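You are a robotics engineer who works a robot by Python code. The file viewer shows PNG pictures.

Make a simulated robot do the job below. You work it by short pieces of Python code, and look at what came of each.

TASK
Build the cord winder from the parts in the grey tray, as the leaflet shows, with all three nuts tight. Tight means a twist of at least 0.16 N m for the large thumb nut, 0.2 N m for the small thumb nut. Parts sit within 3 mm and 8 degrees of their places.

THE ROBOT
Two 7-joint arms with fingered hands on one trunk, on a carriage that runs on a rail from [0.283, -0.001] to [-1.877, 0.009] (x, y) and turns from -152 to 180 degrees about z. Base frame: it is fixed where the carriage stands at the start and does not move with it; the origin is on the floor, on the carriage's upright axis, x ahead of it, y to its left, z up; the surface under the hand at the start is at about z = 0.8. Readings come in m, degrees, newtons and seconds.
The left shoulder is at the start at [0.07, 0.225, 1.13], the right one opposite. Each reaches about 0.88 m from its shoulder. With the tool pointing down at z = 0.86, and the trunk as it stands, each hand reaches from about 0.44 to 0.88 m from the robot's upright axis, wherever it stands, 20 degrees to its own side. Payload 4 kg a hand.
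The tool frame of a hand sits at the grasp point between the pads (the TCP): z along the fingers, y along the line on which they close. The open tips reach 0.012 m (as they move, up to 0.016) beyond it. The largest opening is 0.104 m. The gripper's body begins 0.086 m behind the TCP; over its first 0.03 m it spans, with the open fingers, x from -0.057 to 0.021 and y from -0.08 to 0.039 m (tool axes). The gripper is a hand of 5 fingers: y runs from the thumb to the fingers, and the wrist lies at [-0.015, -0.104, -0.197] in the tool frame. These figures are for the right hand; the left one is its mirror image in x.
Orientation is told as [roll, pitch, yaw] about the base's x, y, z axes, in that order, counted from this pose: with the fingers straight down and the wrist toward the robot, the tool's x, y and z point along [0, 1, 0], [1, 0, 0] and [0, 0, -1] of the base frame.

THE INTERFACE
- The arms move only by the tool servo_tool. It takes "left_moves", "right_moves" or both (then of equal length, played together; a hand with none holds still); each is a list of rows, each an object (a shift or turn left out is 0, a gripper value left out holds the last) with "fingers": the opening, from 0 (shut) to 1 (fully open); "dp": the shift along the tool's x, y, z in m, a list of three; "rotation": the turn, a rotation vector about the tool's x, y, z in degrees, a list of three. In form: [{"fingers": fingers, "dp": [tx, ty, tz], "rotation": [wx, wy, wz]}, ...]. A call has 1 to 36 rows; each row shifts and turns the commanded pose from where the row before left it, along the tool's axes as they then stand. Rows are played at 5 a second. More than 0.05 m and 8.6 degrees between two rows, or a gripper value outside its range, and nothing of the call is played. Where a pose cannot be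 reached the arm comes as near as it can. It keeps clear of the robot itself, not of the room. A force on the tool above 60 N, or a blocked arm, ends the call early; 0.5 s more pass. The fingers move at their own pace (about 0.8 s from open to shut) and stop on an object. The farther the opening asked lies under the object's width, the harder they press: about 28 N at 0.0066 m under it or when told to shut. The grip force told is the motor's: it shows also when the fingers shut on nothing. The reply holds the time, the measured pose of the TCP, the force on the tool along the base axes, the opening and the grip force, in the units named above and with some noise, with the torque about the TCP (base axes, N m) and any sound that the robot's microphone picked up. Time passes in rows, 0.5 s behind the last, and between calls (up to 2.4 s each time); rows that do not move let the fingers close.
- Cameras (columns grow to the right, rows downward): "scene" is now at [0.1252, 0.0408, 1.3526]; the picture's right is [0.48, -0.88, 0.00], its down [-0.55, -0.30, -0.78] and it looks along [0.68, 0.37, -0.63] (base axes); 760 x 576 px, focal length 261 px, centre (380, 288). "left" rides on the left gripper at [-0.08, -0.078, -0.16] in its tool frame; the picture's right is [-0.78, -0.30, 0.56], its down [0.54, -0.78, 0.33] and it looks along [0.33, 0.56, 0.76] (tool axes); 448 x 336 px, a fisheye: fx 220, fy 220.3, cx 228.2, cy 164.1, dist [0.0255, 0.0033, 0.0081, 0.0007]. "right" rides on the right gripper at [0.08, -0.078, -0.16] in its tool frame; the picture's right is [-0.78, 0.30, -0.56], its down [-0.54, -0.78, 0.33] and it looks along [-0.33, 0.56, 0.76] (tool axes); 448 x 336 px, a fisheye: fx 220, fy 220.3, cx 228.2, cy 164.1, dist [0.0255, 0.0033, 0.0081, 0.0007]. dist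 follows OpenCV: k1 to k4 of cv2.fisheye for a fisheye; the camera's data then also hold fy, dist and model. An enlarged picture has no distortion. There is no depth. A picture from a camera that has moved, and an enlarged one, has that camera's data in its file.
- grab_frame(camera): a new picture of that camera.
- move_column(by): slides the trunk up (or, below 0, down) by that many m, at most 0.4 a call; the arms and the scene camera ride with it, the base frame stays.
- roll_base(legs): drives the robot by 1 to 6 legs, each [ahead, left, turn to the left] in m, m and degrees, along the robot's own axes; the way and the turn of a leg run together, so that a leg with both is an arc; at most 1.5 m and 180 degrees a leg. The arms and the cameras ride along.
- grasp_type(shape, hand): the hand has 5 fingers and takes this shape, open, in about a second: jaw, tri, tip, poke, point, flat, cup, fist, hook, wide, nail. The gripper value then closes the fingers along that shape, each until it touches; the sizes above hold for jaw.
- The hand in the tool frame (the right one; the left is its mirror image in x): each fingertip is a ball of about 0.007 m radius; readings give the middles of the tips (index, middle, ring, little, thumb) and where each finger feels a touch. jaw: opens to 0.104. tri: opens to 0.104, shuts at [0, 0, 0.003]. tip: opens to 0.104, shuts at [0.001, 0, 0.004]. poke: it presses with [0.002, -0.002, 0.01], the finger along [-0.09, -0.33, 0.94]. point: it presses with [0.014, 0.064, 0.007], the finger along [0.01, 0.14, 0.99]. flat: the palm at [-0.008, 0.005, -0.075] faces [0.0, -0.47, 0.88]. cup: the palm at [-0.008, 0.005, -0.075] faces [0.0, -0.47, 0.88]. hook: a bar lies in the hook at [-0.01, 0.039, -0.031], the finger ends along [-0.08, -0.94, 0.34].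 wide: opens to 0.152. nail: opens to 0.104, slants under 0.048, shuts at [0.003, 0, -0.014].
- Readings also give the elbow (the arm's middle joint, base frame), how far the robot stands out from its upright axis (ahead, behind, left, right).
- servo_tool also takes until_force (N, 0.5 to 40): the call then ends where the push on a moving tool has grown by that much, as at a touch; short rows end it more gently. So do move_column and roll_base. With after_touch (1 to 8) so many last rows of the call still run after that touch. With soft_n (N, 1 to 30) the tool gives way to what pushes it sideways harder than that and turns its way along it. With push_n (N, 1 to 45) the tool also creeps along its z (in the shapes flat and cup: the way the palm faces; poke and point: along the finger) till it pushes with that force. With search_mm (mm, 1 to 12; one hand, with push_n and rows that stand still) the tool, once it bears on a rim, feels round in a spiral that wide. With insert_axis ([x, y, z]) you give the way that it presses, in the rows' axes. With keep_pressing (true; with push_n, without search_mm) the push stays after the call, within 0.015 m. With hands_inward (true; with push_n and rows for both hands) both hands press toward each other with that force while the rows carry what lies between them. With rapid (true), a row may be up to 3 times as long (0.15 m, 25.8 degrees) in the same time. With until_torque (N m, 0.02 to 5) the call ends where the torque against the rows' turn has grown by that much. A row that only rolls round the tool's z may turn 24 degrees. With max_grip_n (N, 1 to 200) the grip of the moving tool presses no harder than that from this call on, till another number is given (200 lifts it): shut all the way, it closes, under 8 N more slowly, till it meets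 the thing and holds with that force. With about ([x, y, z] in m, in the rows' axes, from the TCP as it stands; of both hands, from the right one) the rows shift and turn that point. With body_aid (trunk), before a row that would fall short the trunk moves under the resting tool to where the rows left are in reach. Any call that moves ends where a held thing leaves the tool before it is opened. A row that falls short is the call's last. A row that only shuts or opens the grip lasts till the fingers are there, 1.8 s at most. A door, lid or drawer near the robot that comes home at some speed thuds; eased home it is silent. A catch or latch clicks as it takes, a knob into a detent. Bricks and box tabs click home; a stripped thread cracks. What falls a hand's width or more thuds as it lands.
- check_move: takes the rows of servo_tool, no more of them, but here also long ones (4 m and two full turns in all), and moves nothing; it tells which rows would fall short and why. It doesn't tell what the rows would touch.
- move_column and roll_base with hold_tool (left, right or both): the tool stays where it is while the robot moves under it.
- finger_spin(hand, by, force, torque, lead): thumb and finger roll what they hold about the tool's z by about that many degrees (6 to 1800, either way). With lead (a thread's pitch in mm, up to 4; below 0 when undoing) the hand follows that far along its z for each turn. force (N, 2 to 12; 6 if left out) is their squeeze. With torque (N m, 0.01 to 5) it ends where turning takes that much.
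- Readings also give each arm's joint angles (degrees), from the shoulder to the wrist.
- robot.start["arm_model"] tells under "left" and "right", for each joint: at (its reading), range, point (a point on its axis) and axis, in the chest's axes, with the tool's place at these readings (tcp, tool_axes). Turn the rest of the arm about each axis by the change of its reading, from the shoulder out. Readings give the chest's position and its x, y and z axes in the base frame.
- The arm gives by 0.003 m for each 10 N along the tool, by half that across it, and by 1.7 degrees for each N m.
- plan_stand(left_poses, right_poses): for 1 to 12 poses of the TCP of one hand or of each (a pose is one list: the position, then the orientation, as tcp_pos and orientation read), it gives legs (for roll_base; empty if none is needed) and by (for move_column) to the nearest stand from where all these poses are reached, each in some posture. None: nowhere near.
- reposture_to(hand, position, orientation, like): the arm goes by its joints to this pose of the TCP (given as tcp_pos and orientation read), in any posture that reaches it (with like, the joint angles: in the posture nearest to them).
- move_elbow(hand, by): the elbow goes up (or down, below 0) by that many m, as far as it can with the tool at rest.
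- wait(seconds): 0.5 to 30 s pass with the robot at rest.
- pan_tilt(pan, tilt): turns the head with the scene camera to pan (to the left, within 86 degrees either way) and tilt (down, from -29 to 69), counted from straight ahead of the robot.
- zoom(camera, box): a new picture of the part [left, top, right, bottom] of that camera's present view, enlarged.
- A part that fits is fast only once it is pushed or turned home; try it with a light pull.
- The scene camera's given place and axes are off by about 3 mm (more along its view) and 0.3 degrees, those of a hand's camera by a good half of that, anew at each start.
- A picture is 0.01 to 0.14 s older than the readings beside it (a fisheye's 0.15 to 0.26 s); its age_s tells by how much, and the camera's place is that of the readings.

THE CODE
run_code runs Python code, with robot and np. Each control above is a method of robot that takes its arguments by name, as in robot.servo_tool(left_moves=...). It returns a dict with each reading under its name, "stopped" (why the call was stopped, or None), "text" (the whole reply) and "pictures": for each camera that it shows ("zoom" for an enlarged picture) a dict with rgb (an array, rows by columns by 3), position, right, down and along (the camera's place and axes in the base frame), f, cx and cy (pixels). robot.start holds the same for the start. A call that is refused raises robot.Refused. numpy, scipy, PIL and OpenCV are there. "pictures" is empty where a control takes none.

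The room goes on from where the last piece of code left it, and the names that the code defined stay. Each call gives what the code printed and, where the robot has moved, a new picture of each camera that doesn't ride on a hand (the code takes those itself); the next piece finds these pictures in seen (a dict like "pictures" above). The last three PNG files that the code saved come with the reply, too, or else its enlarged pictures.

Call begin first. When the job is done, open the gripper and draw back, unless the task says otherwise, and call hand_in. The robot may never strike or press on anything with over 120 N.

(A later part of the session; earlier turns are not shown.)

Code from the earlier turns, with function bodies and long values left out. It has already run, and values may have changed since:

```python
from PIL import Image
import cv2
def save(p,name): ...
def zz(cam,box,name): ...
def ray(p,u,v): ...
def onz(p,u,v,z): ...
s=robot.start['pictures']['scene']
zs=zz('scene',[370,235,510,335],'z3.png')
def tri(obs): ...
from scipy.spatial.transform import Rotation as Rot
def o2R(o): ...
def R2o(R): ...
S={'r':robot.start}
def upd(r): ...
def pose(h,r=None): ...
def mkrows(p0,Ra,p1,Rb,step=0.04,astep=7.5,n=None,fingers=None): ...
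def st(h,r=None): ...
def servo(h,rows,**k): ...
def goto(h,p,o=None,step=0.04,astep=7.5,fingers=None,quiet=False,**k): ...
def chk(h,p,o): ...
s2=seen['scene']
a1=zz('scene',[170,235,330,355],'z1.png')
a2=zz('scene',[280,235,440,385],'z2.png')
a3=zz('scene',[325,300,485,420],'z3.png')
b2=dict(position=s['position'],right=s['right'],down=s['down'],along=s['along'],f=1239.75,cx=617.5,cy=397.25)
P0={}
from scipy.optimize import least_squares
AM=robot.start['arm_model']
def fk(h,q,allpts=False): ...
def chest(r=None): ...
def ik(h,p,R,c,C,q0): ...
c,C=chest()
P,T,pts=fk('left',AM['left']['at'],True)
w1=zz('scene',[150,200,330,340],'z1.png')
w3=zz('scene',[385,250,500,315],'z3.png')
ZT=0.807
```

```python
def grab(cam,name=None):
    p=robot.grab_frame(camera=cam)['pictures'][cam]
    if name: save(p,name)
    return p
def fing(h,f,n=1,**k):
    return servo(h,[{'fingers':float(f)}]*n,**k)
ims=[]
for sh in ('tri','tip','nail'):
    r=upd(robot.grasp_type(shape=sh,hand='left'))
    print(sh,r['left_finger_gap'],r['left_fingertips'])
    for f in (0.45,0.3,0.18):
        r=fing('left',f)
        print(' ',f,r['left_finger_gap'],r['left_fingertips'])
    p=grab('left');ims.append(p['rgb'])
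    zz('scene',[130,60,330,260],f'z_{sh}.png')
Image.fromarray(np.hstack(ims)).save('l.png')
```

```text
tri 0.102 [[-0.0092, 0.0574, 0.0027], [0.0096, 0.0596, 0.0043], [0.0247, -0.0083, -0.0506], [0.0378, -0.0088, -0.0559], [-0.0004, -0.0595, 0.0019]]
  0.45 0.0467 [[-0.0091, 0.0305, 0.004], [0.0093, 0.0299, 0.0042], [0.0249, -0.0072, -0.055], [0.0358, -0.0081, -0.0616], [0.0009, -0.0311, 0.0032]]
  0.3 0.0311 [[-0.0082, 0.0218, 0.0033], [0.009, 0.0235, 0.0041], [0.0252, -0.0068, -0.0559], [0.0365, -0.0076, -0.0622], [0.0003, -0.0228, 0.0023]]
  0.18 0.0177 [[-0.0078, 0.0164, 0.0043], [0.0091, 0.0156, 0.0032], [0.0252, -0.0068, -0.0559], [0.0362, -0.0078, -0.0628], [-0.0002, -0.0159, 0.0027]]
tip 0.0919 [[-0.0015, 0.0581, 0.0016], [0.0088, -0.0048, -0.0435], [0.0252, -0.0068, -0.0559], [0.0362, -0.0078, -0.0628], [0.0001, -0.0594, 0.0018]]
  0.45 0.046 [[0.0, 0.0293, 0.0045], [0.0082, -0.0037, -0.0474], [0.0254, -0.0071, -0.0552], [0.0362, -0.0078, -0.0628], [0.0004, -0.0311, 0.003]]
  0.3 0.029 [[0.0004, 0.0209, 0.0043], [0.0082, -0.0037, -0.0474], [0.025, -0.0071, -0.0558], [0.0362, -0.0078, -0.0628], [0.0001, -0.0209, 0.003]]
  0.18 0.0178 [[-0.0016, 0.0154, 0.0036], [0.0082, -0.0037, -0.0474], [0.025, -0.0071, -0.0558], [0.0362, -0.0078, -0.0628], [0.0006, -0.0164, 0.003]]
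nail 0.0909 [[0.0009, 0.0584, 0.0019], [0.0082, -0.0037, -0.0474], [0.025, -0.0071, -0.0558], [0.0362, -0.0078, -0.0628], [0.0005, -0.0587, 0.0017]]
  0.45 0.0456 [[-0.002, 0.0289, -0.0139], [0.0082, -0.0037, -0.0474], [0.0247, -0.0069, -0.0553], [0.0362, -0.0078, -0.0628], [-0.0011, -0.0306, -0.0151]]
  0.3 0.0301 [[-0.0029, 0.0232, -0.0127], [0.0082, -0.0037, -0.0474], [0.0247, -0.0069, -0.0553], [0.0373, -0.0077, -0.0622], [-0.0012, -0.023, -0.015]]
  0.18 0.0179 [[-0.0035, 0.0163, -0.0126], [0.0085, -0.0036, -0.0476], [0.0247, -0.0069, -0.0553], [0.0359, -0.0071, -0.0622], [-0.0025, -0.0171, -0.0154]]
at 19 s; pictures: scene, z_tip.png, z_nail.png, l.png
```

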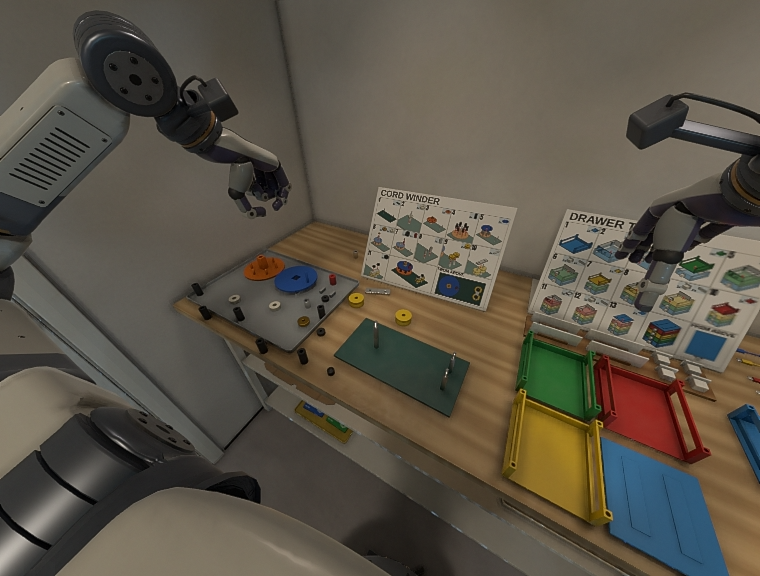

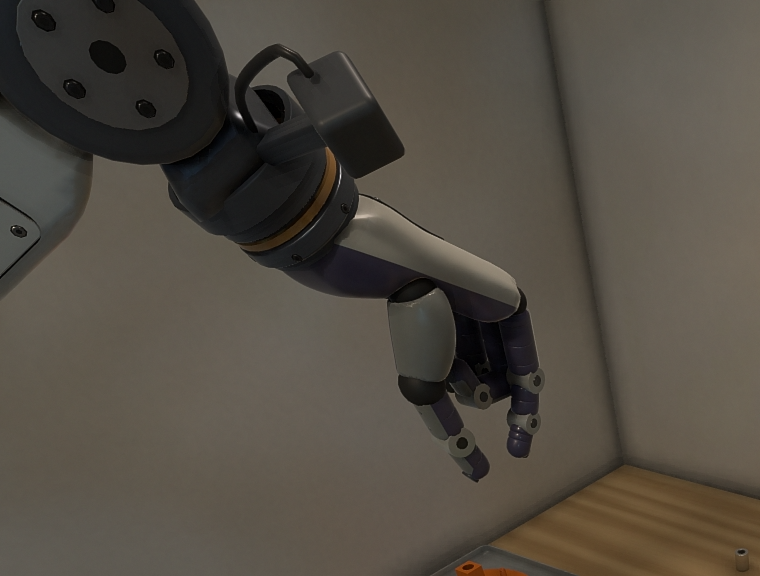

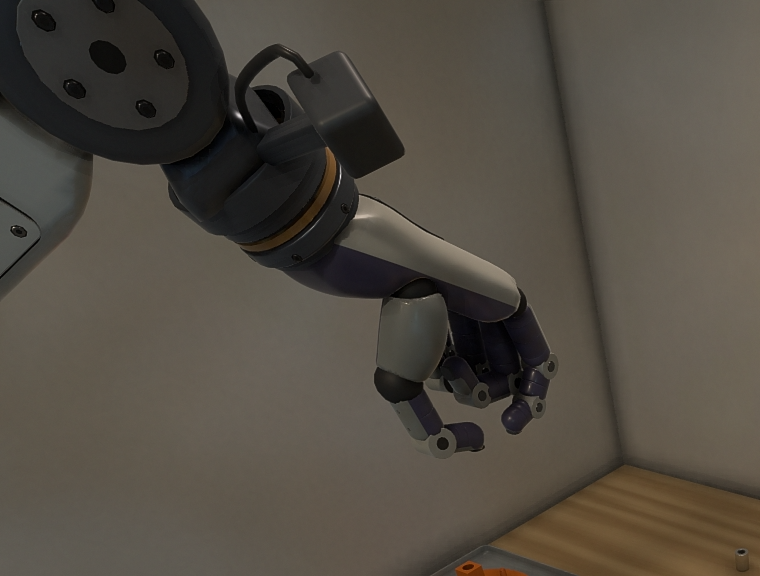

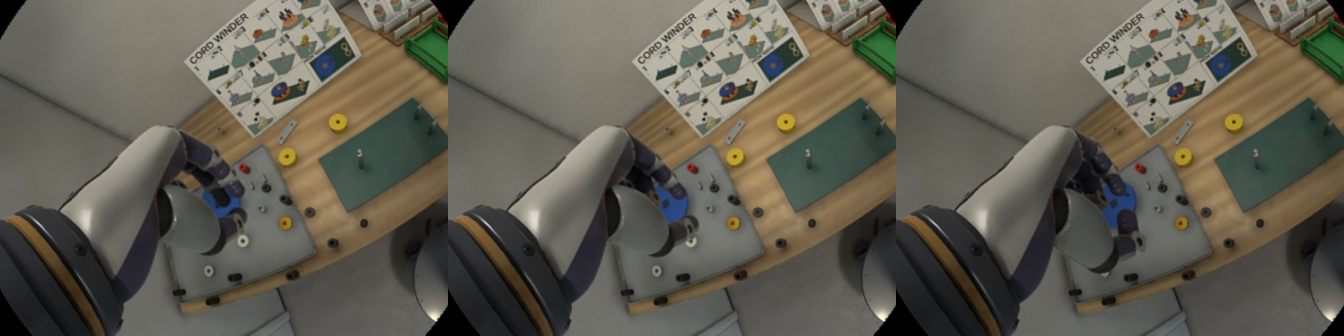

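```python
def proj(p,X):
    X=np.atleast_2d(X).astype(float);R=np.array([p['right'],p['down'],p['along']],float)
    Y=(X-np.array(p['position']))@R.T
    if 'fish' in str(p.get('model','')):
        rr=np.hypot(Y[:,0],Y[:,1]);th=np.arctan2(rr,Y[:,2]);k=p['dist']
        td=th*(1+k[0]*th**2+k[1]*th**4+k[2]*th**6+k[3]*th**8)
        return np.c_[p['f']*td*Y[:,0]/rr+p['cx'],p['fy']*td*Y[:,1]/rr+p['cy']]
    return np.c_[p['f']*Y[:,0]/Y[:,2]+p['cx'],p['f']*Y[:,1]/Y[:,2]+p['cy']]
def look(cam,X,half=36,name=None,base=None):
    b=base or grab(cam);u,v=proj(b,X)[0];H,W=b['rgb'].shape[:2]
    if not(0<u<W and 0<v<H): return None
    hw=half*(760/576 if cam=='scene' else 1)
    u=np.clip(u,hw,W-hw);v=np.clip(v,half,H-half)
    p=robot.zoom(camera=cam,box=[int(round(u-hw)),int(round(v-half)),int(round(u+hw)),int(round(v+half))])['pictures']['zoom']
    p['cam']=cam
    if cam!='scene': p['tool']=pose(cam)
    if name: save(p,name)
    return p
def ortho(p,X,size=0.06,n=400):
    # picture: up = +x, left = +y
    g=(np.arange(n)-(n-1)/2)*size/n
    a,b=np.meshgrid(g,g)
    W=np.c_[X[0]-b.ravel(),X[1]-a.ravel(),np.full(n*n,X[2])]
    uv=proj(p,W).astype(np.float32)
    return cv2.remap(np.asarray(p['rgb']),uv[:,0].reshape(n,n),uv[:,1].reshape(n,n),cv2.INTER_CUBIC)
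def sheet(ims,name,cols=3,size=None,gamma=0.75):
    ims=[np.asarray(i['rgb'] if isinstance(i,dict) else i) for i in ims if i is not None]
    if size: ims=[cv2.resize(i,(int(size*i.shape[1]/i.shape[0]),size),interpolation=cv2.INTER_CUBIC) for i in ims]
    h=max(i.shape[0] for i in ims);w=max(i.shape[1] for i in ims);cols=min(cols,len(ims));rows=-(-len(ims)//cols)
    o=np.zeros((rows*h,cols*w,3),np.uint8)
    for k,i in enumerate(ims): o[k//cols*h:k//cols*h+i.shape[0],k%cols*w:k%cols*w+i.shape[1]]=i
    o=(255*(o/255.)**gamma).astype(np.uint8)
    Image.fromarray(o).save(name)
upd(robot.grasp_type(shape='tri',hand='left'));fing('left',0.35)
r=upd(robot.move_column(by=-0.08));print(st('left'),r['chest position'])
r=goto('left',[0.76,0.42,0.98],[0,0,0])
print(r['text'])
b=grab('left','l.png')
ps=[look('left',P0[k],base=b) for k in ('yel1','yel2','axle','brass','barL','cap')]
sheet(ps,'z1.png')
```

```text
left t=23.2 p=[0.6948, 0.4097, 1.0797] o=[0.0, 0.1, 0.0] F=[0.3, 0.1, -0.1] T=[0.0, -0.01, 0.01] gap=0.0355 ff=0.0 stop=None [0.2808, -0.0016, 1.0485]
left t=24.3 p=[0.7617, 0.4203, 0.979] o=[0.0, 0.0, 0.0] F=[0.0, 0.1, -0.4] T=[0.01, 0.01, 0.05] gap=0.0355 ff=0.1 stop=None
time_s: 24.3
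left_tcp_pos: [0.7617, 0.4203, 0.979]
left_orientation: [0.0, 0.0, 0.0]
left_ft_force: [0.0, 0.1, -0.4]
left_ft_torque: [0.01, 0.01, 0.05]
left_finger_gap: 0.0355
left_finger_force: 0.1
left_shape: tri
left_fingertips: [[-0.0084, 0.0254, 0.0044], [0.0089, 0.025, 0.0039], [0.0244, -0.0068, -0.0551], [0.0366, -0.0076, -0.0617], [-0.0006, -0.0256, 0.0032]]
left_joint angles: [-2.4, 96.6, 21.1, 114.1, 87.2, -71.2, 27.9]
left_elbow: [0.3716, 0.5593, 1.0946]
right_tcp_pos: [0.7999, -0.1208, 1.0682]
right_orientation: [0.0, 0.0, 0.0]
right_ft_force: [-0.2, 0.4, 0.8]
right_ft_torque: [0.0, 0.02, 0.02]
right_finger_gap: 0.1035
right_finger_force: 0.1
right_shape: jaw
right_fingertips: [[0.0062, 0.0575, 0.0036], [-0.0108, 0.0579, 0.004], [-0.0275, 0.06, 0.0], [-0.043, 0.0568, -0.0185], [-0.0003, -0.0587, 0.0018]]
right_joint angles: [107.8, 37.9, -72.1, 109.1, -102.5, 100.2, -112.3]
right_elbow: [0.618, -0.4178, 1.1397]
left joints allow a turn about the tool's z of: [180.0, -160.0]
trunk travel left (down, up): [-0.545, 0.395]
robot x, y, heading: [0.2851, -0.0027, -0.0]
stands out: [0.594, 2.379, 0.631, 0.491]
chest position: [0.2813, -0.0014, 1.0486]
chest axes: [[1.0, -0.0001, -0.0002], [0.0001, 1.0, -0.0001], [0.0002, 0.0001, 1.0]]
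head pan, tilt: [28.5, 39.1]
at 24 s; pictures: scene, l.png, z1.png
```

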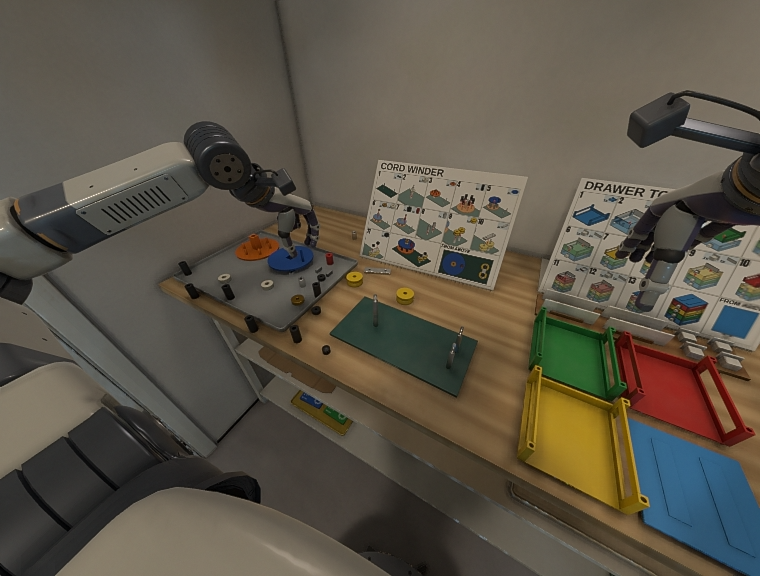

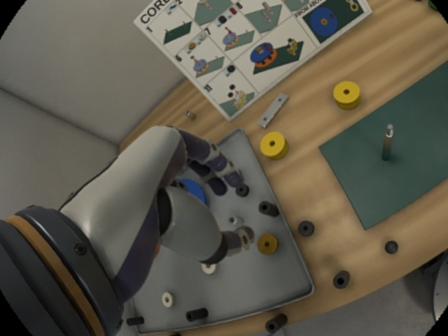

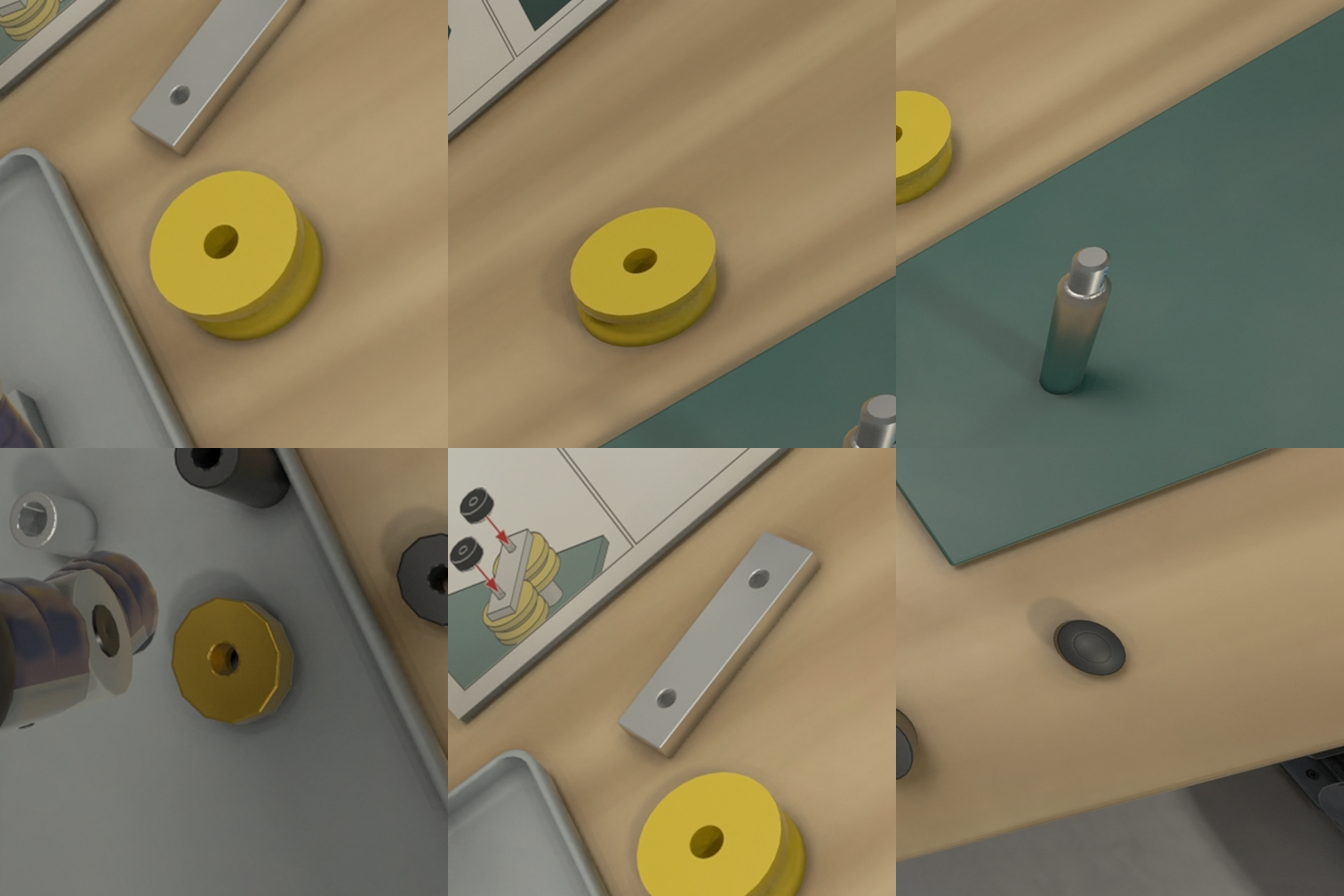

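```python
from scipy.ndimage import map_coordinates,gaussian_filter
def fitcirc(p,X,rlo,rhi,search=0.004,res=0.0001,draw=False,pol=0,arc=None):
    X=np.array(X,float);size=2*(rhi+search+0.0015);n=int(size/res);size=n*res
    im=ortho(p,X,size,n);f=np.sqrt(im.astype(np.float32)+4)
    f=cv2.GaussianBlur(f,(0,0),1.5)
    gx=cv2.Sobel(f,cv2.CV_32F,1,0)/8;gy=cv2.Sobel(f,cv2.CV_32F,0,1)/8
    th=np.linspace(0,2*np.pi,72,endpoint=False)
    if arc is not None:
        az=np.degrees(np.arctan2(-np.cos(th),-np.sin(th)));th=th[np.abs((az-arc[0]+180)%360-180)<=arc[1]]
    m=int(search/res);c0=(n-1)/2;ci=n//2;best=(-1,)
    E=[]
    for t in th:
        g=gx*np.cos(t)+gy*np.sin(t)
        e=np.linalg.norm(g,axis=2) if pol==0 else np.maximum(pol*g.sum(2),0)/1.7
        E.append(np.sqrt(e))
    for rr in np.arange(rlo/res,rhi/res+0.01,1.0):
        sc=np.zeros((2*m+1,2*m+1),np.float32)
        for t,e in zip(th,E):
            dx=int(round(rr*np.cos(t)));dy=int(round(rr*np.sin(t)))
            sc+=e[ci+dy-m:ci+dy+m+1,ci+dx-m:ci+dx+m+1]
        k=np.unravel_index(sc.argmax(),sc.shape)
        if sc.max()>best[0]: best=(sc.max(),ci+k[1]-m,ci+k[0]-m,rr)
    _,cx,cy,rr=best;pts=[];w=[]
    d=np.arange(-4,4.01,0.25)
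    for t,e in zip(th,E):
        v=map_coordinates(e,[cy+(rr+d)*np.sin(t),cx+(rr+d)*np.cos(t)],order=1)**2
        k=v.argmax()
        if 0<k<len(d)-1:
            ww=np.maximum(v-0.7*v[k],0);dd=(ww*d).sum()/ww.sum()
            pts.append((cx+(rr+dd)*np.cos(t),cy+(rr+dd)*np.sin(t)))
    pts=np.array(pts)
    if len(pts)>8:
        so=least_squares(lambda a:np.hypot(pts[:,0]-a[0],pts[:,1]-a[1])-a[2],[cx,cy,rr],loss='cauchy',f_scale=0.7)
        cx,cy,rr=so.x;q=float((np.abs(so.fun)<1.2).sum()/len(th))
    else: q=0
    C=np.array([X[0]-(cy-c0)*res,X[1]-(cx-c0)*res,X[2]])
    out=dict(C=C,r=rr*res,q=q,uv=proj(p,C)[0],p=p)
    if draw:
        k=300/n;v=cv2.resize(im,(300,300),interpolation=cv2.INTER_CUBIC)
        for t in np.linspace(0,2*np.pi,24,endpoint=False): cv2.circle(v,(int((cx+.5+rr*np.cos(t))*k),int((cy+.5+rr*np.sin(t))*k)),1,(255,0,0),-1)
        out['im']=v
    return out
fs=[fitcirc(ps[0],P0['yel1'],.003,.007,draw=True),fitcirc(ps[0],P0['yel1'],.017,.023,draw=True),fitcirc(ps[1],P0['yel2'],.003,.007,draw=True),fitcirc(ps[2],P0['axle'],.002,.0045,draw=True),fitcirc(ps[3],P0['brass'],.002,.005,draw=True),fitcirc(ps[4],P0['barL'],.002,.005,draw=True),fitcirc(ps[4],P0['barR'],.002,.005,draw=True),fitcirc(ps[3],P0['brass'],.012,.017,draw=True)]
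for f in fs: print(f['C'].round(4),round(f['r'],5),f['q'])
sheet([f['im'] for f in fs],'z1.png',cols=4)
```

```text
[0.8928 0.386  0.8296] 0.0045 0.4027777777777778
[0.892  0.3863 0.8296] 0.02254 0.3611111111111111
[0.894  0.2319 0.8298] 0.00564 0.4444444444444444
[0.7702 0.2496 0.9105] 0.00292 1.0
[0.748  0.4658 0.8244] 0.00424 0.8333333333333334
[0.958  0.377  0.8167] 0.00242 0.4722222222222222
[0.9776 0.3327 0.8156] 0.0019 0.3611111111111111
[0.748  0.4657 0.8244] 0.01618 0.5416666666666666
at 24 s; pictures: z1.png
```

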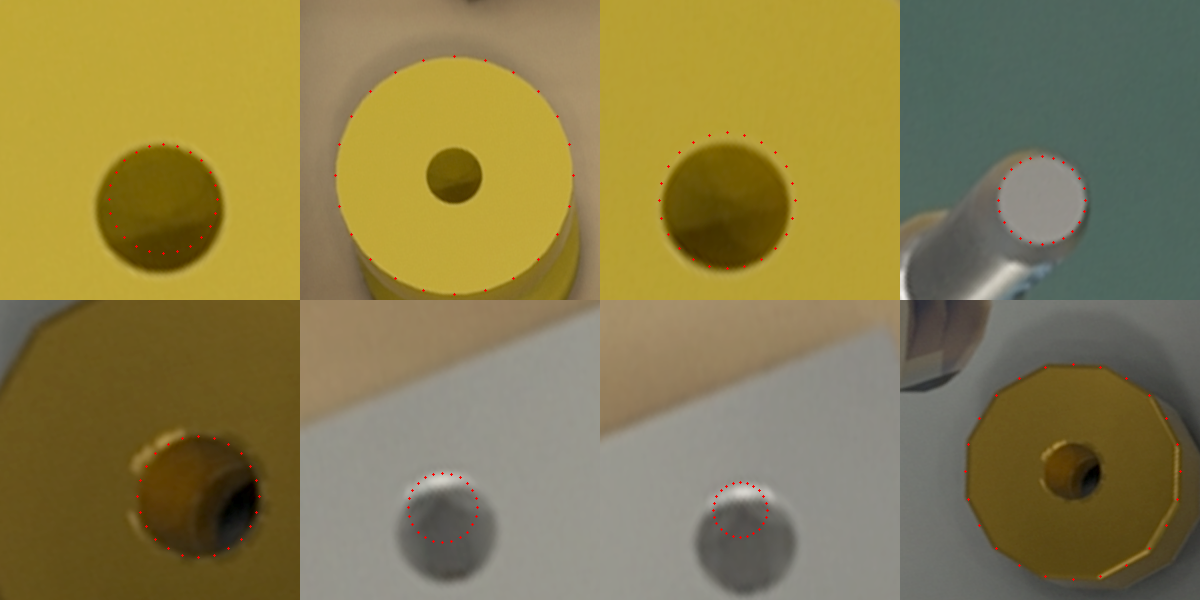

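```python
FE={'yel1':([0.8915,0.386,0.8285],.022,.023),'yel2':([0.893,0.232,0.8285],.022,.023),'axle':([0.7702,0.2496,0.9105],.0027,.0031),'post1':([0.788,0.064,0.890],.0019,.0026),'post2':([0.739,0.066,0.890],.0019,.0026),'brass':([0.748,0.4658,0.8244],.004,.0045)}
CAL=[]
def collect(h):
    upd(robot.wait(seconds=0.6))
    b=grab(h);T=pose(h)
    for k,(X,a,c) in FE.items():
        u,v=proj(b,X)[0]
        if not(25<u<423 and 25<v<311): continue
        p=look(h,X,base=b)
        CAL.append((h,k,p,T))
for p_,o_ in [([0.76,0.42,0.98],[0,0,0]),([0.80,0.33,0.96],[0,0,0]),([0.76,0.25,0.97],[0,0,0]),([0.76,0.25,1.0],[0,0,-45]),([0.80,0.33,0.98],[0,0,-80]),([0.80,0.33,0.98],[15,0,-30]),([0.78,0.35,0.98],[0,-25,-10]),([0.80,0.36,0.97],[-20,0,20]),([0.80,0.36,0.98],[0,0,50]),([0.78,0.40,1.05],[0,15,20])]:
    r=goto('left',p_,o_)
    collect('left')
print(len(CAL))
def fitall(lst,search=0.007):
    out=[]
    for h,k,p,T in lst:
        X,a,c=FE[k];f=fitcirc(p,X,a,c,search=search,draw=True);f.update(h=h,k=k,T=T);out.append(f)
        cv2.putText(f['im'],f"{len(out)-1} {k} {f['q']:.2f}",(5,25),0,0.8,(255,255,255),2)
    return out
F=fitall(CAL)
sheet([f['im'] for f in F],'z1.png',cols=9,size=150)
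```

```text
left t=24.9 p=[0.7597, 0.4206, 0.9813] o=[0.1, 0.0, 0.0] F=[-0.1, -0.1, -0.5] T=[0.02, -0.02, -0.02] gap=0.0355 ff=0.1 stop=None
left t=26.7 p=[0.7973, 0.3307, 0.9579] o=[0.0, 0.0, 0.0] F=[-0.5, 1.3, 0.3] T=[0.0, -0.02, 0.0] gap=0.0355 ff=0.0 stop=None
left t=28.4 p=[0.7607, 0.2512, 0.9701] o=[0.1, 0.0, 0.0] F=[-0.5, 0.2, 0.6] T=[-0.03, 0.02, 0.01] gap=0.0355 ff=0.1 stop=None
left t=30.8 p=[0.7597, 0.2476, 1.0012] o=[0.4, -0.1, -45.0] F=[-0.7, -0.1, 0.2] T=[0.02, 0.0, -0.05] gap=0.0355 ff=0.0 stop=None
left t=32.9 p=[0.8009, 0.3311, 0.9782] o=[-0.1, -0.4, -80.4] F=[0.2, 0.0, -0.3] T=[0.03, 0.01, 0.04] gap=0.0355 ff=0.0 stop=None
left t=35.3 p=[0.7994, 0.3295, 0.9813] o=[15.1, -0.3, -29.8] F=[0.0, -0.9, -0.1] T=[0.0, 0.0, 0.0] gap=0.0355 ff=0.1 stop=None
left t=37.4 p=[0.7803, 0.3493, 0.9794] o=[0.3, -24.7, -10.1] F=[0.1, 0.0, -0.1] T=[-0.01, 0.02, -0.01] gap=0.0355 ff=0.1 stop=None
left t=39.7 p=[0.7984, 0.3617, 0.9711] o=[-20.5, 0.3, 19.7] F=[0.9, -0.2, -1.2] T=[-0.02, -0.02, -0.01] gap=0.0355 ff=0.1 stop=None
left t=41.8 p=[0.8006, 0.3586, 0.9787] o=[0.3, -0.3, 50.1] F=[1.5, 0.1, 0.2] T=[-0.02, 0.0, 0.03] gap=0.0355 ff=0.1 stop=None
left t=43.8 p=[0.7795, 0.4007, 1.0508] o=[-0.3, 15.0, 19.8] F=[0.1, 0.8, 0.6] T=[-0.01, 0.0, 0.01] gap=0.0355 ff=0.2 stop=None
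44
at 44 s; pictures: scene, z1.png
```

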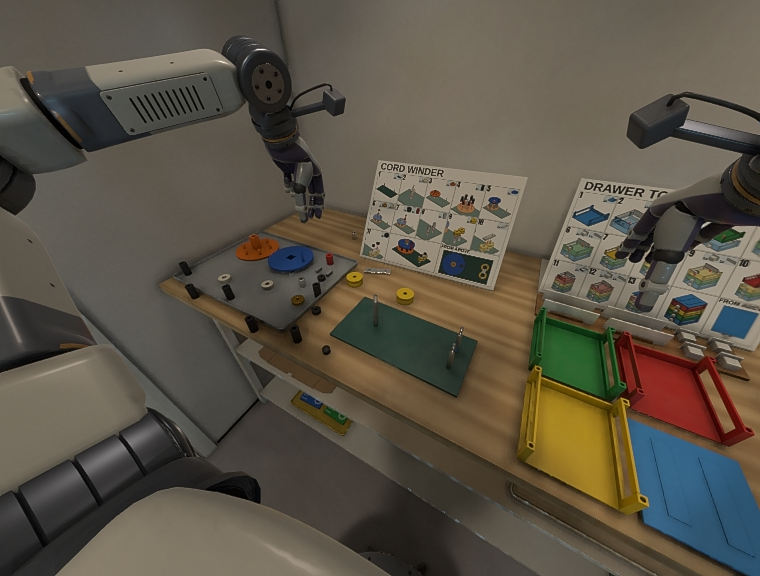

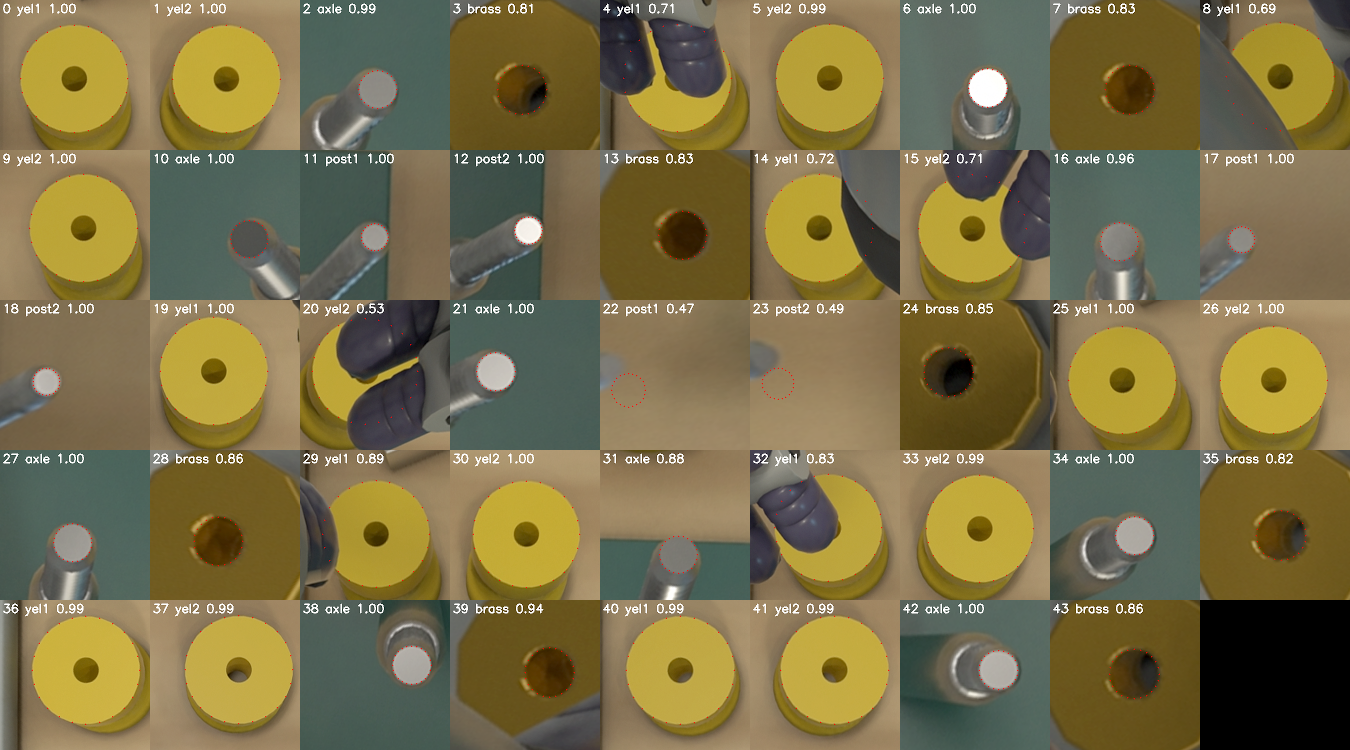

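```python
def corr(p,d):
    q=dict(p);R=np.array([p['right'],p['down'],p['along']],float).T
    q['position']=np.array(p['position'])+R@d[3:6]
    R2=R@Rot.from_rotvec(d[:3]).as_matrix()
    q['right'],q['down'],q['along']=R2.T
    return q
def ba(F,use,prior=True):
    names=sorted({F[i]['k'] for i in use});x0=np.r_[np.zeros(6),np.concatenate([FE[k][0] for k in names])]
    def res(x):
        o=[]
        for i in use:
            f=F[i];q=corr(f['p'],x[:6]);X=x[6+3*names.index(f['k']):][:3]
            c,d=ray(q,*f['uv']);e=(X-c)-d*((X-c)@d);o+=list(e*1000)
        return np.r_[o,x[:3]*30,x[3:6]*50]
    so=least_squares(res,x0,x_scale=0.001)
    return so,names
use=[i for i in range(len(F)) if i not in (22,23)]
so,names=ba(F,use)
print(np.degrees(so.x[:3]).round(3),(so.x[3:6]*1000).round(2))
for i,k in enumerate(names): print(k,so.x[6+3*i:9+3*i].round(4))
e=so.fun[:-6].reshape(-1,3)
for i,v in zip(use,e): print(i,F[i]['k'],v.round(2),round(F[i]['r']*1000,2))
p=F[0]['p'];T=F[0]['T']
for i in (0,4,8,14,19,25,29,32,36,40):
    p=F[i]['p'];T=F[i]['T'];print((T[1].T@(p['position']-T[0])).round(4),(T[1].T@p['along']).round(4))
```

```text
[-0.06  -0.146  0.032] [-0.08 -2.75  3.95]
axle [0.7736 0.2479 0.905 ]
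brass [0.7503 0.467  0.821 ]
post1 [0.7939 0.0611 0.8799]
post2 [0.7443 0.0629 0.8805]
yel1 [0.8964 0.387  0.824 ]
yel2 [0.8984 0.2304 0.823 ]
0 yel1 [ 0.27 -0.65  0.08] 22.56
1 yel2 [ 0.16 -0.67  0.34] 22.55
2 axle [-0.16 -0.5   0.14] 2.92
3 brass [ 0.25 -0.66 -0.22] 4.25
4 yel1 [ 0.2  -0.19  0.03] 22.57
5 yel2 [ 0.09 -0.23  0.07] 22.53
6 axle [ 0.15 -0.16  0.04] 2.96
7 brass [ 0.43 -0.05  0.  ] 4.24
8 yel1 [-0.63  0.3  -0.22] 22.6
9 yel2 [-0.22  0.45 -0.06] 22.6
10 axle [-0.23  0.23 -0.01] 2.87
11 post1 [-0.2  -0.08 -0.05] 1.98
12 post2 [-0.11 -0.05 -0.  ] 2.01
13 brass [-0.5 -0.1 -0.2] 4.16
14 yel1 [ 0.29 -0.52 -0.01] 22.59
15 yel2 [ 0.19 -0.16  0.15] 22.58
16 axle [0.53 0.01 0.26] 2.93
17 post1 [0.2  0.08 0.05] 1.93
18 post2 [0.11 0.05 0.  ] 1.99
19 yel1 [-0.01  0.39 -0.01] 22.58
20 yel2 [-0.11  0.27 -0.2 ] 22.17
21 axle [ 0.49  0.28 -0.03] 2.95
24 brass [0.17 0.48 0.14] 4.23
25 yel1 [ 0.29 -0.41  0.04] 22.5
26 yel2 [-0.02 -0.59  0.05] 22.48
27 axle [ 0.04 -0.43  0.05] 2.92
28 brass [ 0.31 -0.09  0.01] 4.22
29 yel1 [-0.29 -0.17 -0.34] 22.38
30 yel2 [-0.56  0.05 -0.56] 22.38
31 axle [-0.6   0.36 -0.54] 2.88
32 yel1 [0.62 0.05 0.32] 22.49
33 yel2 [ 0.92 -0.23  0.52] 22.51
34 axle [ 0.31 -0.51  0.19] 2.93
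35 brass [ 0.11 -0.11 -0.04] 4.29
36 yel1 [-0.03  0.43  0.18] 22.61
37 yel2 [ 0.03  0.49 -0.02] 22.64
38 axle [ 0.08  0.3  -0.02] 2.95
39 brass [0.18 0.25 0.13] 4.25
40 yel1 [-0.72  0.76 -0.08] 22.7
41 yel2 [-0.49  0.63 -0.28] 22.7
42 axle [-0.61  0.42 -0.08] 2.98
43 brass [-0.96  0.29  0.17] 4.28
[-0.0809 -0.0792 -0.1601] [0.3351 0.5558 0.7607]
[-0.0792 -0.0788 -0.1607] [0.3339 0.5562 0.7611]
[-0.0802 -0.0783 -0.1604] [0.3336 0.5575 0.7602]
[-0.0792 -0.0789 -0.1599] [0.3342 0.5561 0.7609]
[-0.0808 -0.0771 -0.1598] [0.3359 0.5556 0.7606]
[-0.0795 -0.0779 -0.16  ] [0.3341 0.554  0.7625]
[-0.0791 -0.0773 -0.1609] [0.3335 0.5549 0.7622]
[-0.0811 -0.0777 -0.1584] [0.3372 0.5553 0.7602]
[-0.0811 -0.0792 -0.1613] [0.3353 0.5564 0.7603]
[-0.081  -0.0782 -0.1597] [0.3326 0.5577 0.7604]
at 44 s; pictures: none, as the robot has not moved
```

```python
goto('left',[0.80,0.33,0.96],[0,0,0])
for i in range(8):
    r=upd(robot.wait(seconds=0.5));g=robot.grab_frame(camera='left');p=look('left',so.x[6:9],base=g['pictures']['left'])
    T=pose('left');f=fitcirc(corr(p,so.x[:6]),so.x[6:9],.0027,.0031)
    print(r['time_s'],r['left_tcp_pos'],r['left_orientation'],p['position'],p['along'],f['C'].round(4),(f['uv']-[p['cx'],p['cy']]).round(1),r['chest position'])
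print(g['text'])
```

```text
left t=45.7 p=[0.8008, 0.3319, 0.959] o=[0.1, 0.2, -0.1] F=[-0.6, -0.1, 0.6] T=[-0.02, 0.01, -0.01] gap=0.0355 ff=0.1 stop=None
46.2 [0.8006, 0.3317, 0.9592] [0.0, 0.2, 0.0] [0.7234 0.2509 1.1196] [ 0.554   0.3331 -0.7629] [0.7744 0.2465 0.905 ] [572.9 169.3] [0.2813, -0.0021, 1.0494]
46.7 [0.8006, 0.3316, 0.9592] [0.0, 0.2, 0.0] [0.7234 0.2508 1.1195] [ 0.5537  0.3333 -0.7631] [0.7743 0.2468 0.905 ] [572.4 170.4] [0.2812, -0.0021, 1.0494]
47.2 [0.8006, 0.3316, 0.9592] [0.0, 0.3, 0.0] [0.7234 0.2508 1.1195] [ 0.5536  0.3334 -0.7631] [0.7743 0.2468 0.905 ] [572.4 170.4] [0.2812, -0.0021, 1.0494]
47.7 [0.8006, 0.3316, 0.9592] [0.0, 0.2, 0.0] [0.7234 0.2508 1.1195] [ 0.5537  0.3334 -0.7631] [0.7743 0.2468 0.905 ] [572.4 170.4] [0.2812, -0.0021, 1.0494]
48.2 [0.8006, 0.3316, 0.9592] [0.0, 0.2, 0.0] [0.7234 0.2508 1.1195] [ 0.5537  0.3334 -0.7631] [0.7743 0.2468 0.905 ] [572.4 170.4] [0.2812, -0.0021, 1.0494]
48.7 [0.8006, 0.3316, 0.9592] [0.0, 0.2, 0.0] [0.7234 0.2508 1.1195] [ 0.5537  0.3333 -0.7631] [0.7743 0.2468 0.905 ] [572.4 170.3] [0.2812, -0.0021, 1.0494]
49.2 [0.8006, 0.3316, 0.9592] [0.0, 0.2, 0.0] [0.7234 0.2508 1.1195] [ 0.5537  0.3333 -0.7631] [0.7743 0.2468 0.905 ] [572.4 170.4] [0.2812, -0.0021, 1.0494]
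49.7 [0.8006, 0.3316, 0.9592] [0.0, 0.2, 0.0] [0.7234 0.2508 1.1195] [ 0.5537  0.3334 -0.7631] [0.7743 0.2468 0.905 ] [572.4 170.4] [0.2812, -0.0021, 1.0494]
taken
at 50 s; pictures: scene, 168_zoom.png, 171_zoom.png, 174_zoom.png
```

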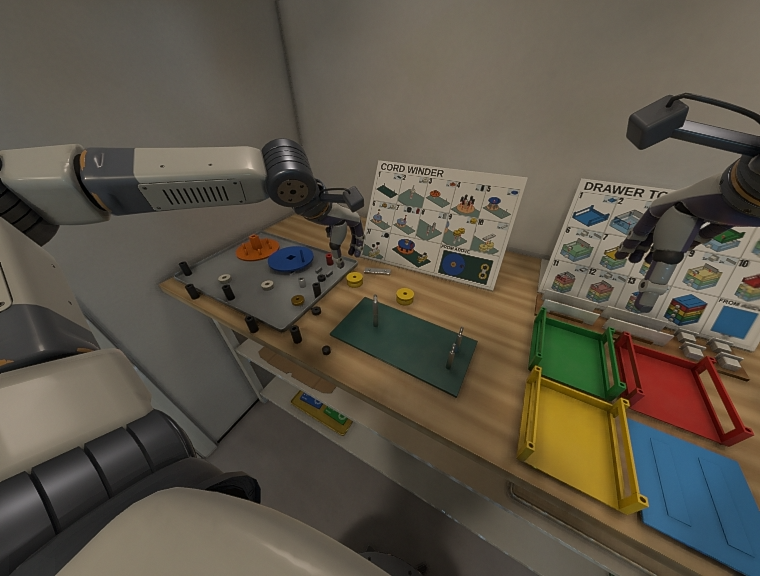

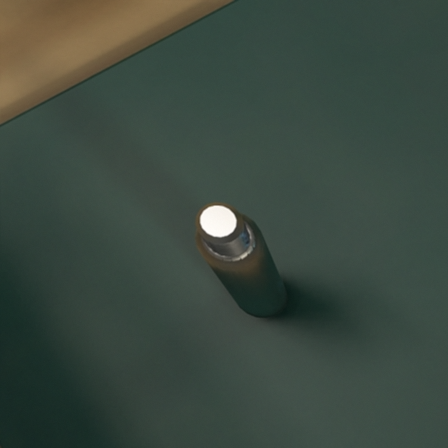

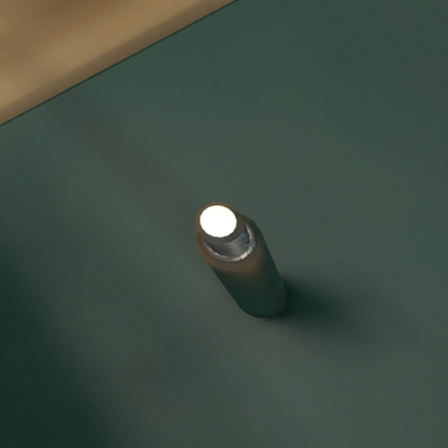

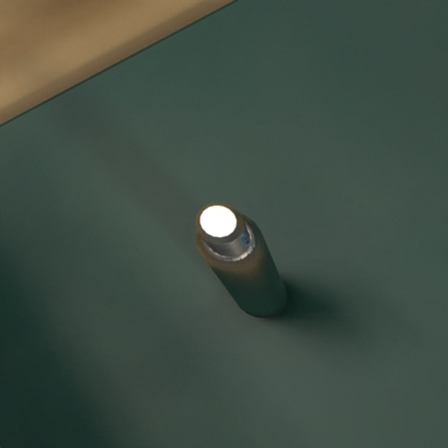

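```python
idx=(0,4,8,14,19,25,29,32,36,40)
Mt=np.mean([F[i]['T'][1].T@(F[i]['p']['position']-F[i]['T'][0]) for i in idx],0)
MR=Rot.from_matrix([F[i]['T'][1].T@np.array([F[i]['p']['right'],F[i]['p']['down'],F[i]['p']['along']]).T for i in idx]).mean().as_matrix()
print(Mt,MR.T)
def blend(f,w):
    p=dict(f['p']);T=f['T'];Rg=np.array([p['right'],p['down'],p['along']]).T
    p['position']=(1-w)*p['position']+w*(T[0]+T[1]@Mt)
    R=Rot.from_matrix([Rg,T[1]@MR]).mean([1-w,w]).as_matrix()
    p['right'],p['down'],p['along']=R.T
    g=dict(f);g['p']=p;return g
for w in (0,0.25,0.5,0.75,1):
    so2,names=ba([blend(f,w) for f in F],use)
    print(w,np.sqrt(np.mean(so2.fun[:-6]**2)).round(3),np.degrees(so2.x[:3]).round(3),(so2.x[3:6]*1000).round(2),so2.x[6:9].round(4),so2.x[-3:].round(4))
```

```text
[-0.08020992 -0.07826767 -0.16012684] [[-0.77558882 -0.29622156  0.55741795]
 [ 0.53530044 -0.7766374   0.33209604]
 [ 0.33453762  0.55595605  0.76091882]]
0 0.335 [-0.063 -0.14   0.04 ] [-0.1  -2.78  3.93] [0.7736 0.2479 0.905 ] [0.8984 0.2304 0.823 ]
0.25 0.256 [ 0.056 -0.124  0.063] [-0.08 -2.2   3.55] [0.7733 0.2478 0.9047] [0.8983 0.2301 0.8228]
0.5 0.209 [ 0.175 -0.109  0.087] [-0.05 -1.62  3.16] [0.7731 0.2477 0.9045] [0.8983 0.2297 0.8226]
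0.75 0.217 [ 0.294 -0.093  0.111] [-0.03 -1.04  2.77] [0.7728 0.2476 0.9042] [0.8983 0.2294 0.8224]
1 0.274 [ 0.413 -0.077  0.134] [-0.01 -0.46  2.38] [0.7726 0.2475 0.904 ] [0.8983 0.2291 0.8223]
at 50 s; pictures: none, as the robot has not moved
```

```python
so2,names=ba([blend(f,0.55) for f in F],use)
MOUNT={'left':(Mt,MR,so2.x[:6].copy())}
PT={k:so2.x[6+3*i:9+3*i].copy() for i,k in enumerate(names)}
print({k:v.round(4) for k,v in PT.items()})
_look=look
def fixcam(p,h,T=None):
    if h not in MOUNT: return p
    Mt,MR,d=MOUNT[h];T=T or pose(h);w=0.55;p=dict(p)
    Rg=np.array([p['right'],p['down'],p['along']]).T
    p['position']=(1-w)*np.array(p['position'])+w*(T[0]+T[1]@Mt)
    R=Rot.from_matrix([Rg,T[1]@MR]).mean([1-w,w]).as_matrix()
    p['right'],p['down'],p['along']=R.T
    Rt=R@MR.T;p['tool']=(p['position']-Rt@Mt,Rt)
    return corr(p,d)
def look(cam,X,half=36,name=None,base=None):
    p=_look(cam,X,half,name,base)
    return None if p is None else fixcam(p,cam)
def axerr():
    upd(robot.wait(seconds=0.5));p=look('left',PT['axle']);f=fitcirc(p,PT['axle'],.0027,.0031)
    c,C=chest();Pk,Tk=fk('left',S['r']['left_joint angles'])
    print(S['r']['left_tcp_pos'],S['r']['left_orientation'],'est',p['tool'][0].round(4),'fk',(C@Pk+c).round(4),'axle err',((f['C']-PT['axle'])*1000).round(2),'pix',(f['uv']-[p['cx'],p['cy']]).round(1),p['f'])
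axerr()
for d in ([0,0,0],[0,0,0],[0,.001,0],[0,.001,0],[0,-.001,0],[0,-.001,0],[0,.03,0],[0,-.03,0],[0,0,-.03],[0,0,.03]):
    servo('left',[{'dp':d}]);print(d,end=' ');axerr()
Image.new('RGB',(8,8)).save('z1.png')
```

```text
{'axle': array([0.773 , 0.2477, 0.9044]), 'brass': array([0.7506, 0.4679, 0.8196]), 'post1': array([0.7914, 0.0622, 0.8834]), 'post2': array([0.7424, 0.0638, 0.8835]), 'yel1': array([0.897 , 0.3868, 0.8232]), 'yel2': array([0.8983, 0.2297, 0.8226])}
[0.8006, 0.3316, 0.9592] [0.0, 0.2, 0.0] est [0.8009 0.3312 0.9591] fk [0.7996 0.3309 0.9584] axle err [ 0.17 -0.38  0.  ] pix [567.9 168.9] 984.3
[0, 0, 0] [0.8006, 0.3316, 0.9592] [0.0, 0.2, 0.0] est [0.8009 0.3312 0.9591] fk [0.7996 0.3309 0.9584] axle err [ 0.17 -0.39  0.  ] pix [568.  168.9] 984.3
[0, 0, 0] [0.8006, 0.3316, 0.9592] [0.0, 0.2, 0.0] est [0.8009 0.3312 0.9591] fk [0.7996 0.3309 0.9584] axle err [ 0.18 -0.39  0.  ] pix [568.  168.9] 984.3
[0, 0.001, 0] [0.801, 0.3305, 0.9596] [0.0, 0.3, 0.0] est [0.801  0.3305 0.959 ] fk [0.801  0.331  0.9575] axle err [-1.27 -0.67  0.  ] pix [574.9 177.6] 991.8
[0, 0.001, 0] [0.8009, 0.3302, 0.9594] [0.0, 0.3, 0.0] est [0.8013 0.3305 0.9599] fk [0.8016 0.3305 0.9587] axle err [-1.46  0.25  0.  ] pix [567.7 181.8] 983.1
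[0, -0.001, 0] [0.8011, 0.3311, 0.9596] [0.0, 0.2, 0.0] est [0.8009 0.3307 0.9602] fk [0.7999 0.33   0.9589] axle err [-0.44  0.23  0.  ] pix [567.9 176.3] 989.3
[0, -0.001, 0] [0.8007, 0.3297, 0.9588] [0.0, 0.2, 0.0] est [0.8006 0.3297 0.9595] fk [0.7989 0.3298 0.9582] axle err [ 0.05 -0.38  0.  ] pix [562.9 173.5] 989.3
[0, 0.03, 0] [0.8302, 0.3295, 0.9579] [0.0, 0.2, 0.0] est [0.8301 0.3289 0.9583] fk [0.8291 0.3284 0.9583] axle err [-0.13  0.1   0.  ] pix [578.  283.8] 866.0
[0, -0.03, 0] [0.8002, 0.3279, 0.96] [-0.1, 0.2, 0.1] est [0.8007 0.3282 0.9603] fk [0.8002 0.3298 0.9592] axle err [ 0.53 -1.05  0.  ] pix [559.5 174.9] 991.8
[0, 0, -0.03] [0.8003, 0.3295, 0.9902] [0.0, 0.2, 0.0] est [0.801  0.3294 0.9901] fk [0.8006 0.3299 0.9895] axle err [0.27 0.47 0.  ] pix [559.3 198.6] 960.3
[0, 0, 0.03] [0.7992, 0.3284, 0.9597] [0.0, 0.1, 0.0] est [0.7994 0.3285 0.9604] fk [0.7997 0.3295 0.9594] axle err [-0.46 -0.31  0.  ] pix [560.8 175.9] 999.4
at 61 s; pictures: scene, z1.png
```

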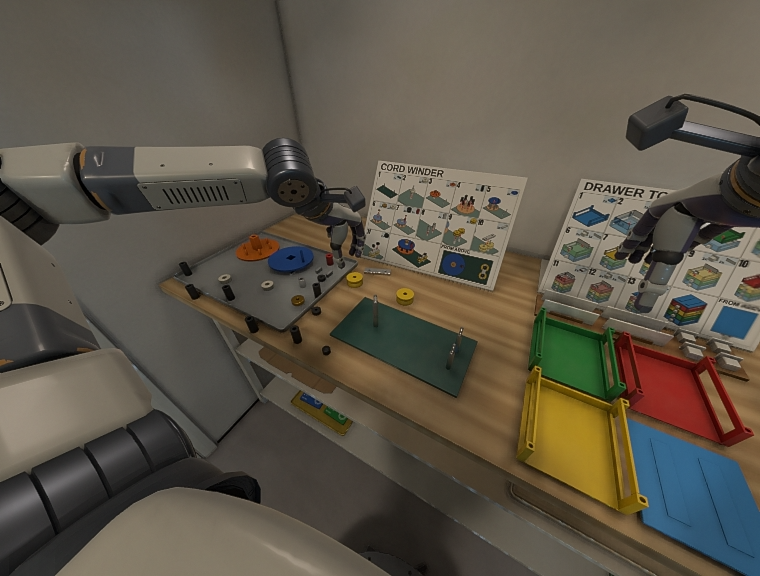

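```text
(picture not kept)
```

```python
off=np.array([0,-0.001,-0.006])
G={k:P0[k]+off for k in P0}
G['blue']=np.array([0.89,0.622,0.822])
SV={}
def survey(keys,half=36):
    upd(robot.wait(seconds=0.5));b=grab('left')
    for k in keys:
        u,v=proj(b,G[k])[0]
        if not(20<u<428 and 20<v<316): continue
        SV.setdefault(k,[]).append(look('left',G[k],base=b,half=60 if k in('blue','orange') else half))
    return b
keys=['white1','white2','tubeB','tubeC','tubeD','tubeE','tubeF','brass','red','sp1','nut1','nut2','cap','blue','bluepin','orange','barL','barR']
bs=[]
for p_,o_ in [([0.78,0.50,0.94],[0,0,0]),([0.70,0.58,0.94],[0,0,0]),([0.80,0.62,0.95],[0,0,20]),([0.72,0.66,0.95],[0,0,45]),([0.70,0.42,0.94],[0,0,0])]:
    r=goto('left',p_,o_);print(r['left_elbow'],r['stands out'])
    bs.append(survey(keys))
sheet(bs,'z1.png')
for nm,ks in (('z2.png',keys[:9]),('z3.png',keys[9:])):
    ims=[]
    for k in ks:
        row=[ortho(p,G[k],0.16 if k in('blue','orange') else 0.06,170) for p in SV[k]]
        ims+=row+[np.zeros((170,170,3),np.uint8)]*(5-len(row))
    sheet(ims,nm,cols=10)
```

```text
left t=62.6 p=[0.7821, 0.5007, 0.9416] o=[-0.1, 0.1, 0.0] F=[-1.0, 0.0, 0.5] T=[0.02, 0.01, 0.03] gap=0.0355 ff=0.0 stop=None
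[0.3744, 0.5646, 1.0577] [0.594, 2.379, 0.622, 0.491]
left t=64.2 p=[0.7007, 0.5804, 0.9394] o=[0.1, -0.1, 0.0] F=[-0.6, -0.4, 0.0] T=[-0.01, 0.01, -0.02] gap=0.0355 ff=0.0 stop=None
[0.3343, 0.5466, 0.954] [0.593, 2.379, 0.645, 0.491]
left t=65.8 p=[0.8008, 0.6191, 0.9483] o=[0.0, 0.2, 19.9] F=[0.3, 0.3, 1.0] T=[0.01, -0.03, -0.01] gap=0.0355 ff=0.1 stop=None
[0.3845, 0.5583, 1.0879] [0.594, 2.379, 0.687, 0.491]
left t=67.7 p=[0.7154, 0.6627, 0.9503] o=[0.0, 0.0, 45.2] F=[-0.4, -0.3, 0.1] T=[0.0, -0.01, 0.01] gap=0.0355 ff=0.0 stop=None
[0.352, 0.5611, 0.991] [0.594, 2.379, 0.724, 0.49]
left t=70.1 p=[0.7044, 0.4204, 0.9422] o=[0.2, -0.4, -0.1] F=[0.1, 0.2, 0.0] T=[-0.02, -0.02, 0.01] gap=0.0355 ff=0.1 stop=None
[0.3505, 0.5603, 0.9703] [0.594, 2.379, 0.629, 0.49]
at 71 s; pictures: scene, z1.png, z2.png, z3.png
```

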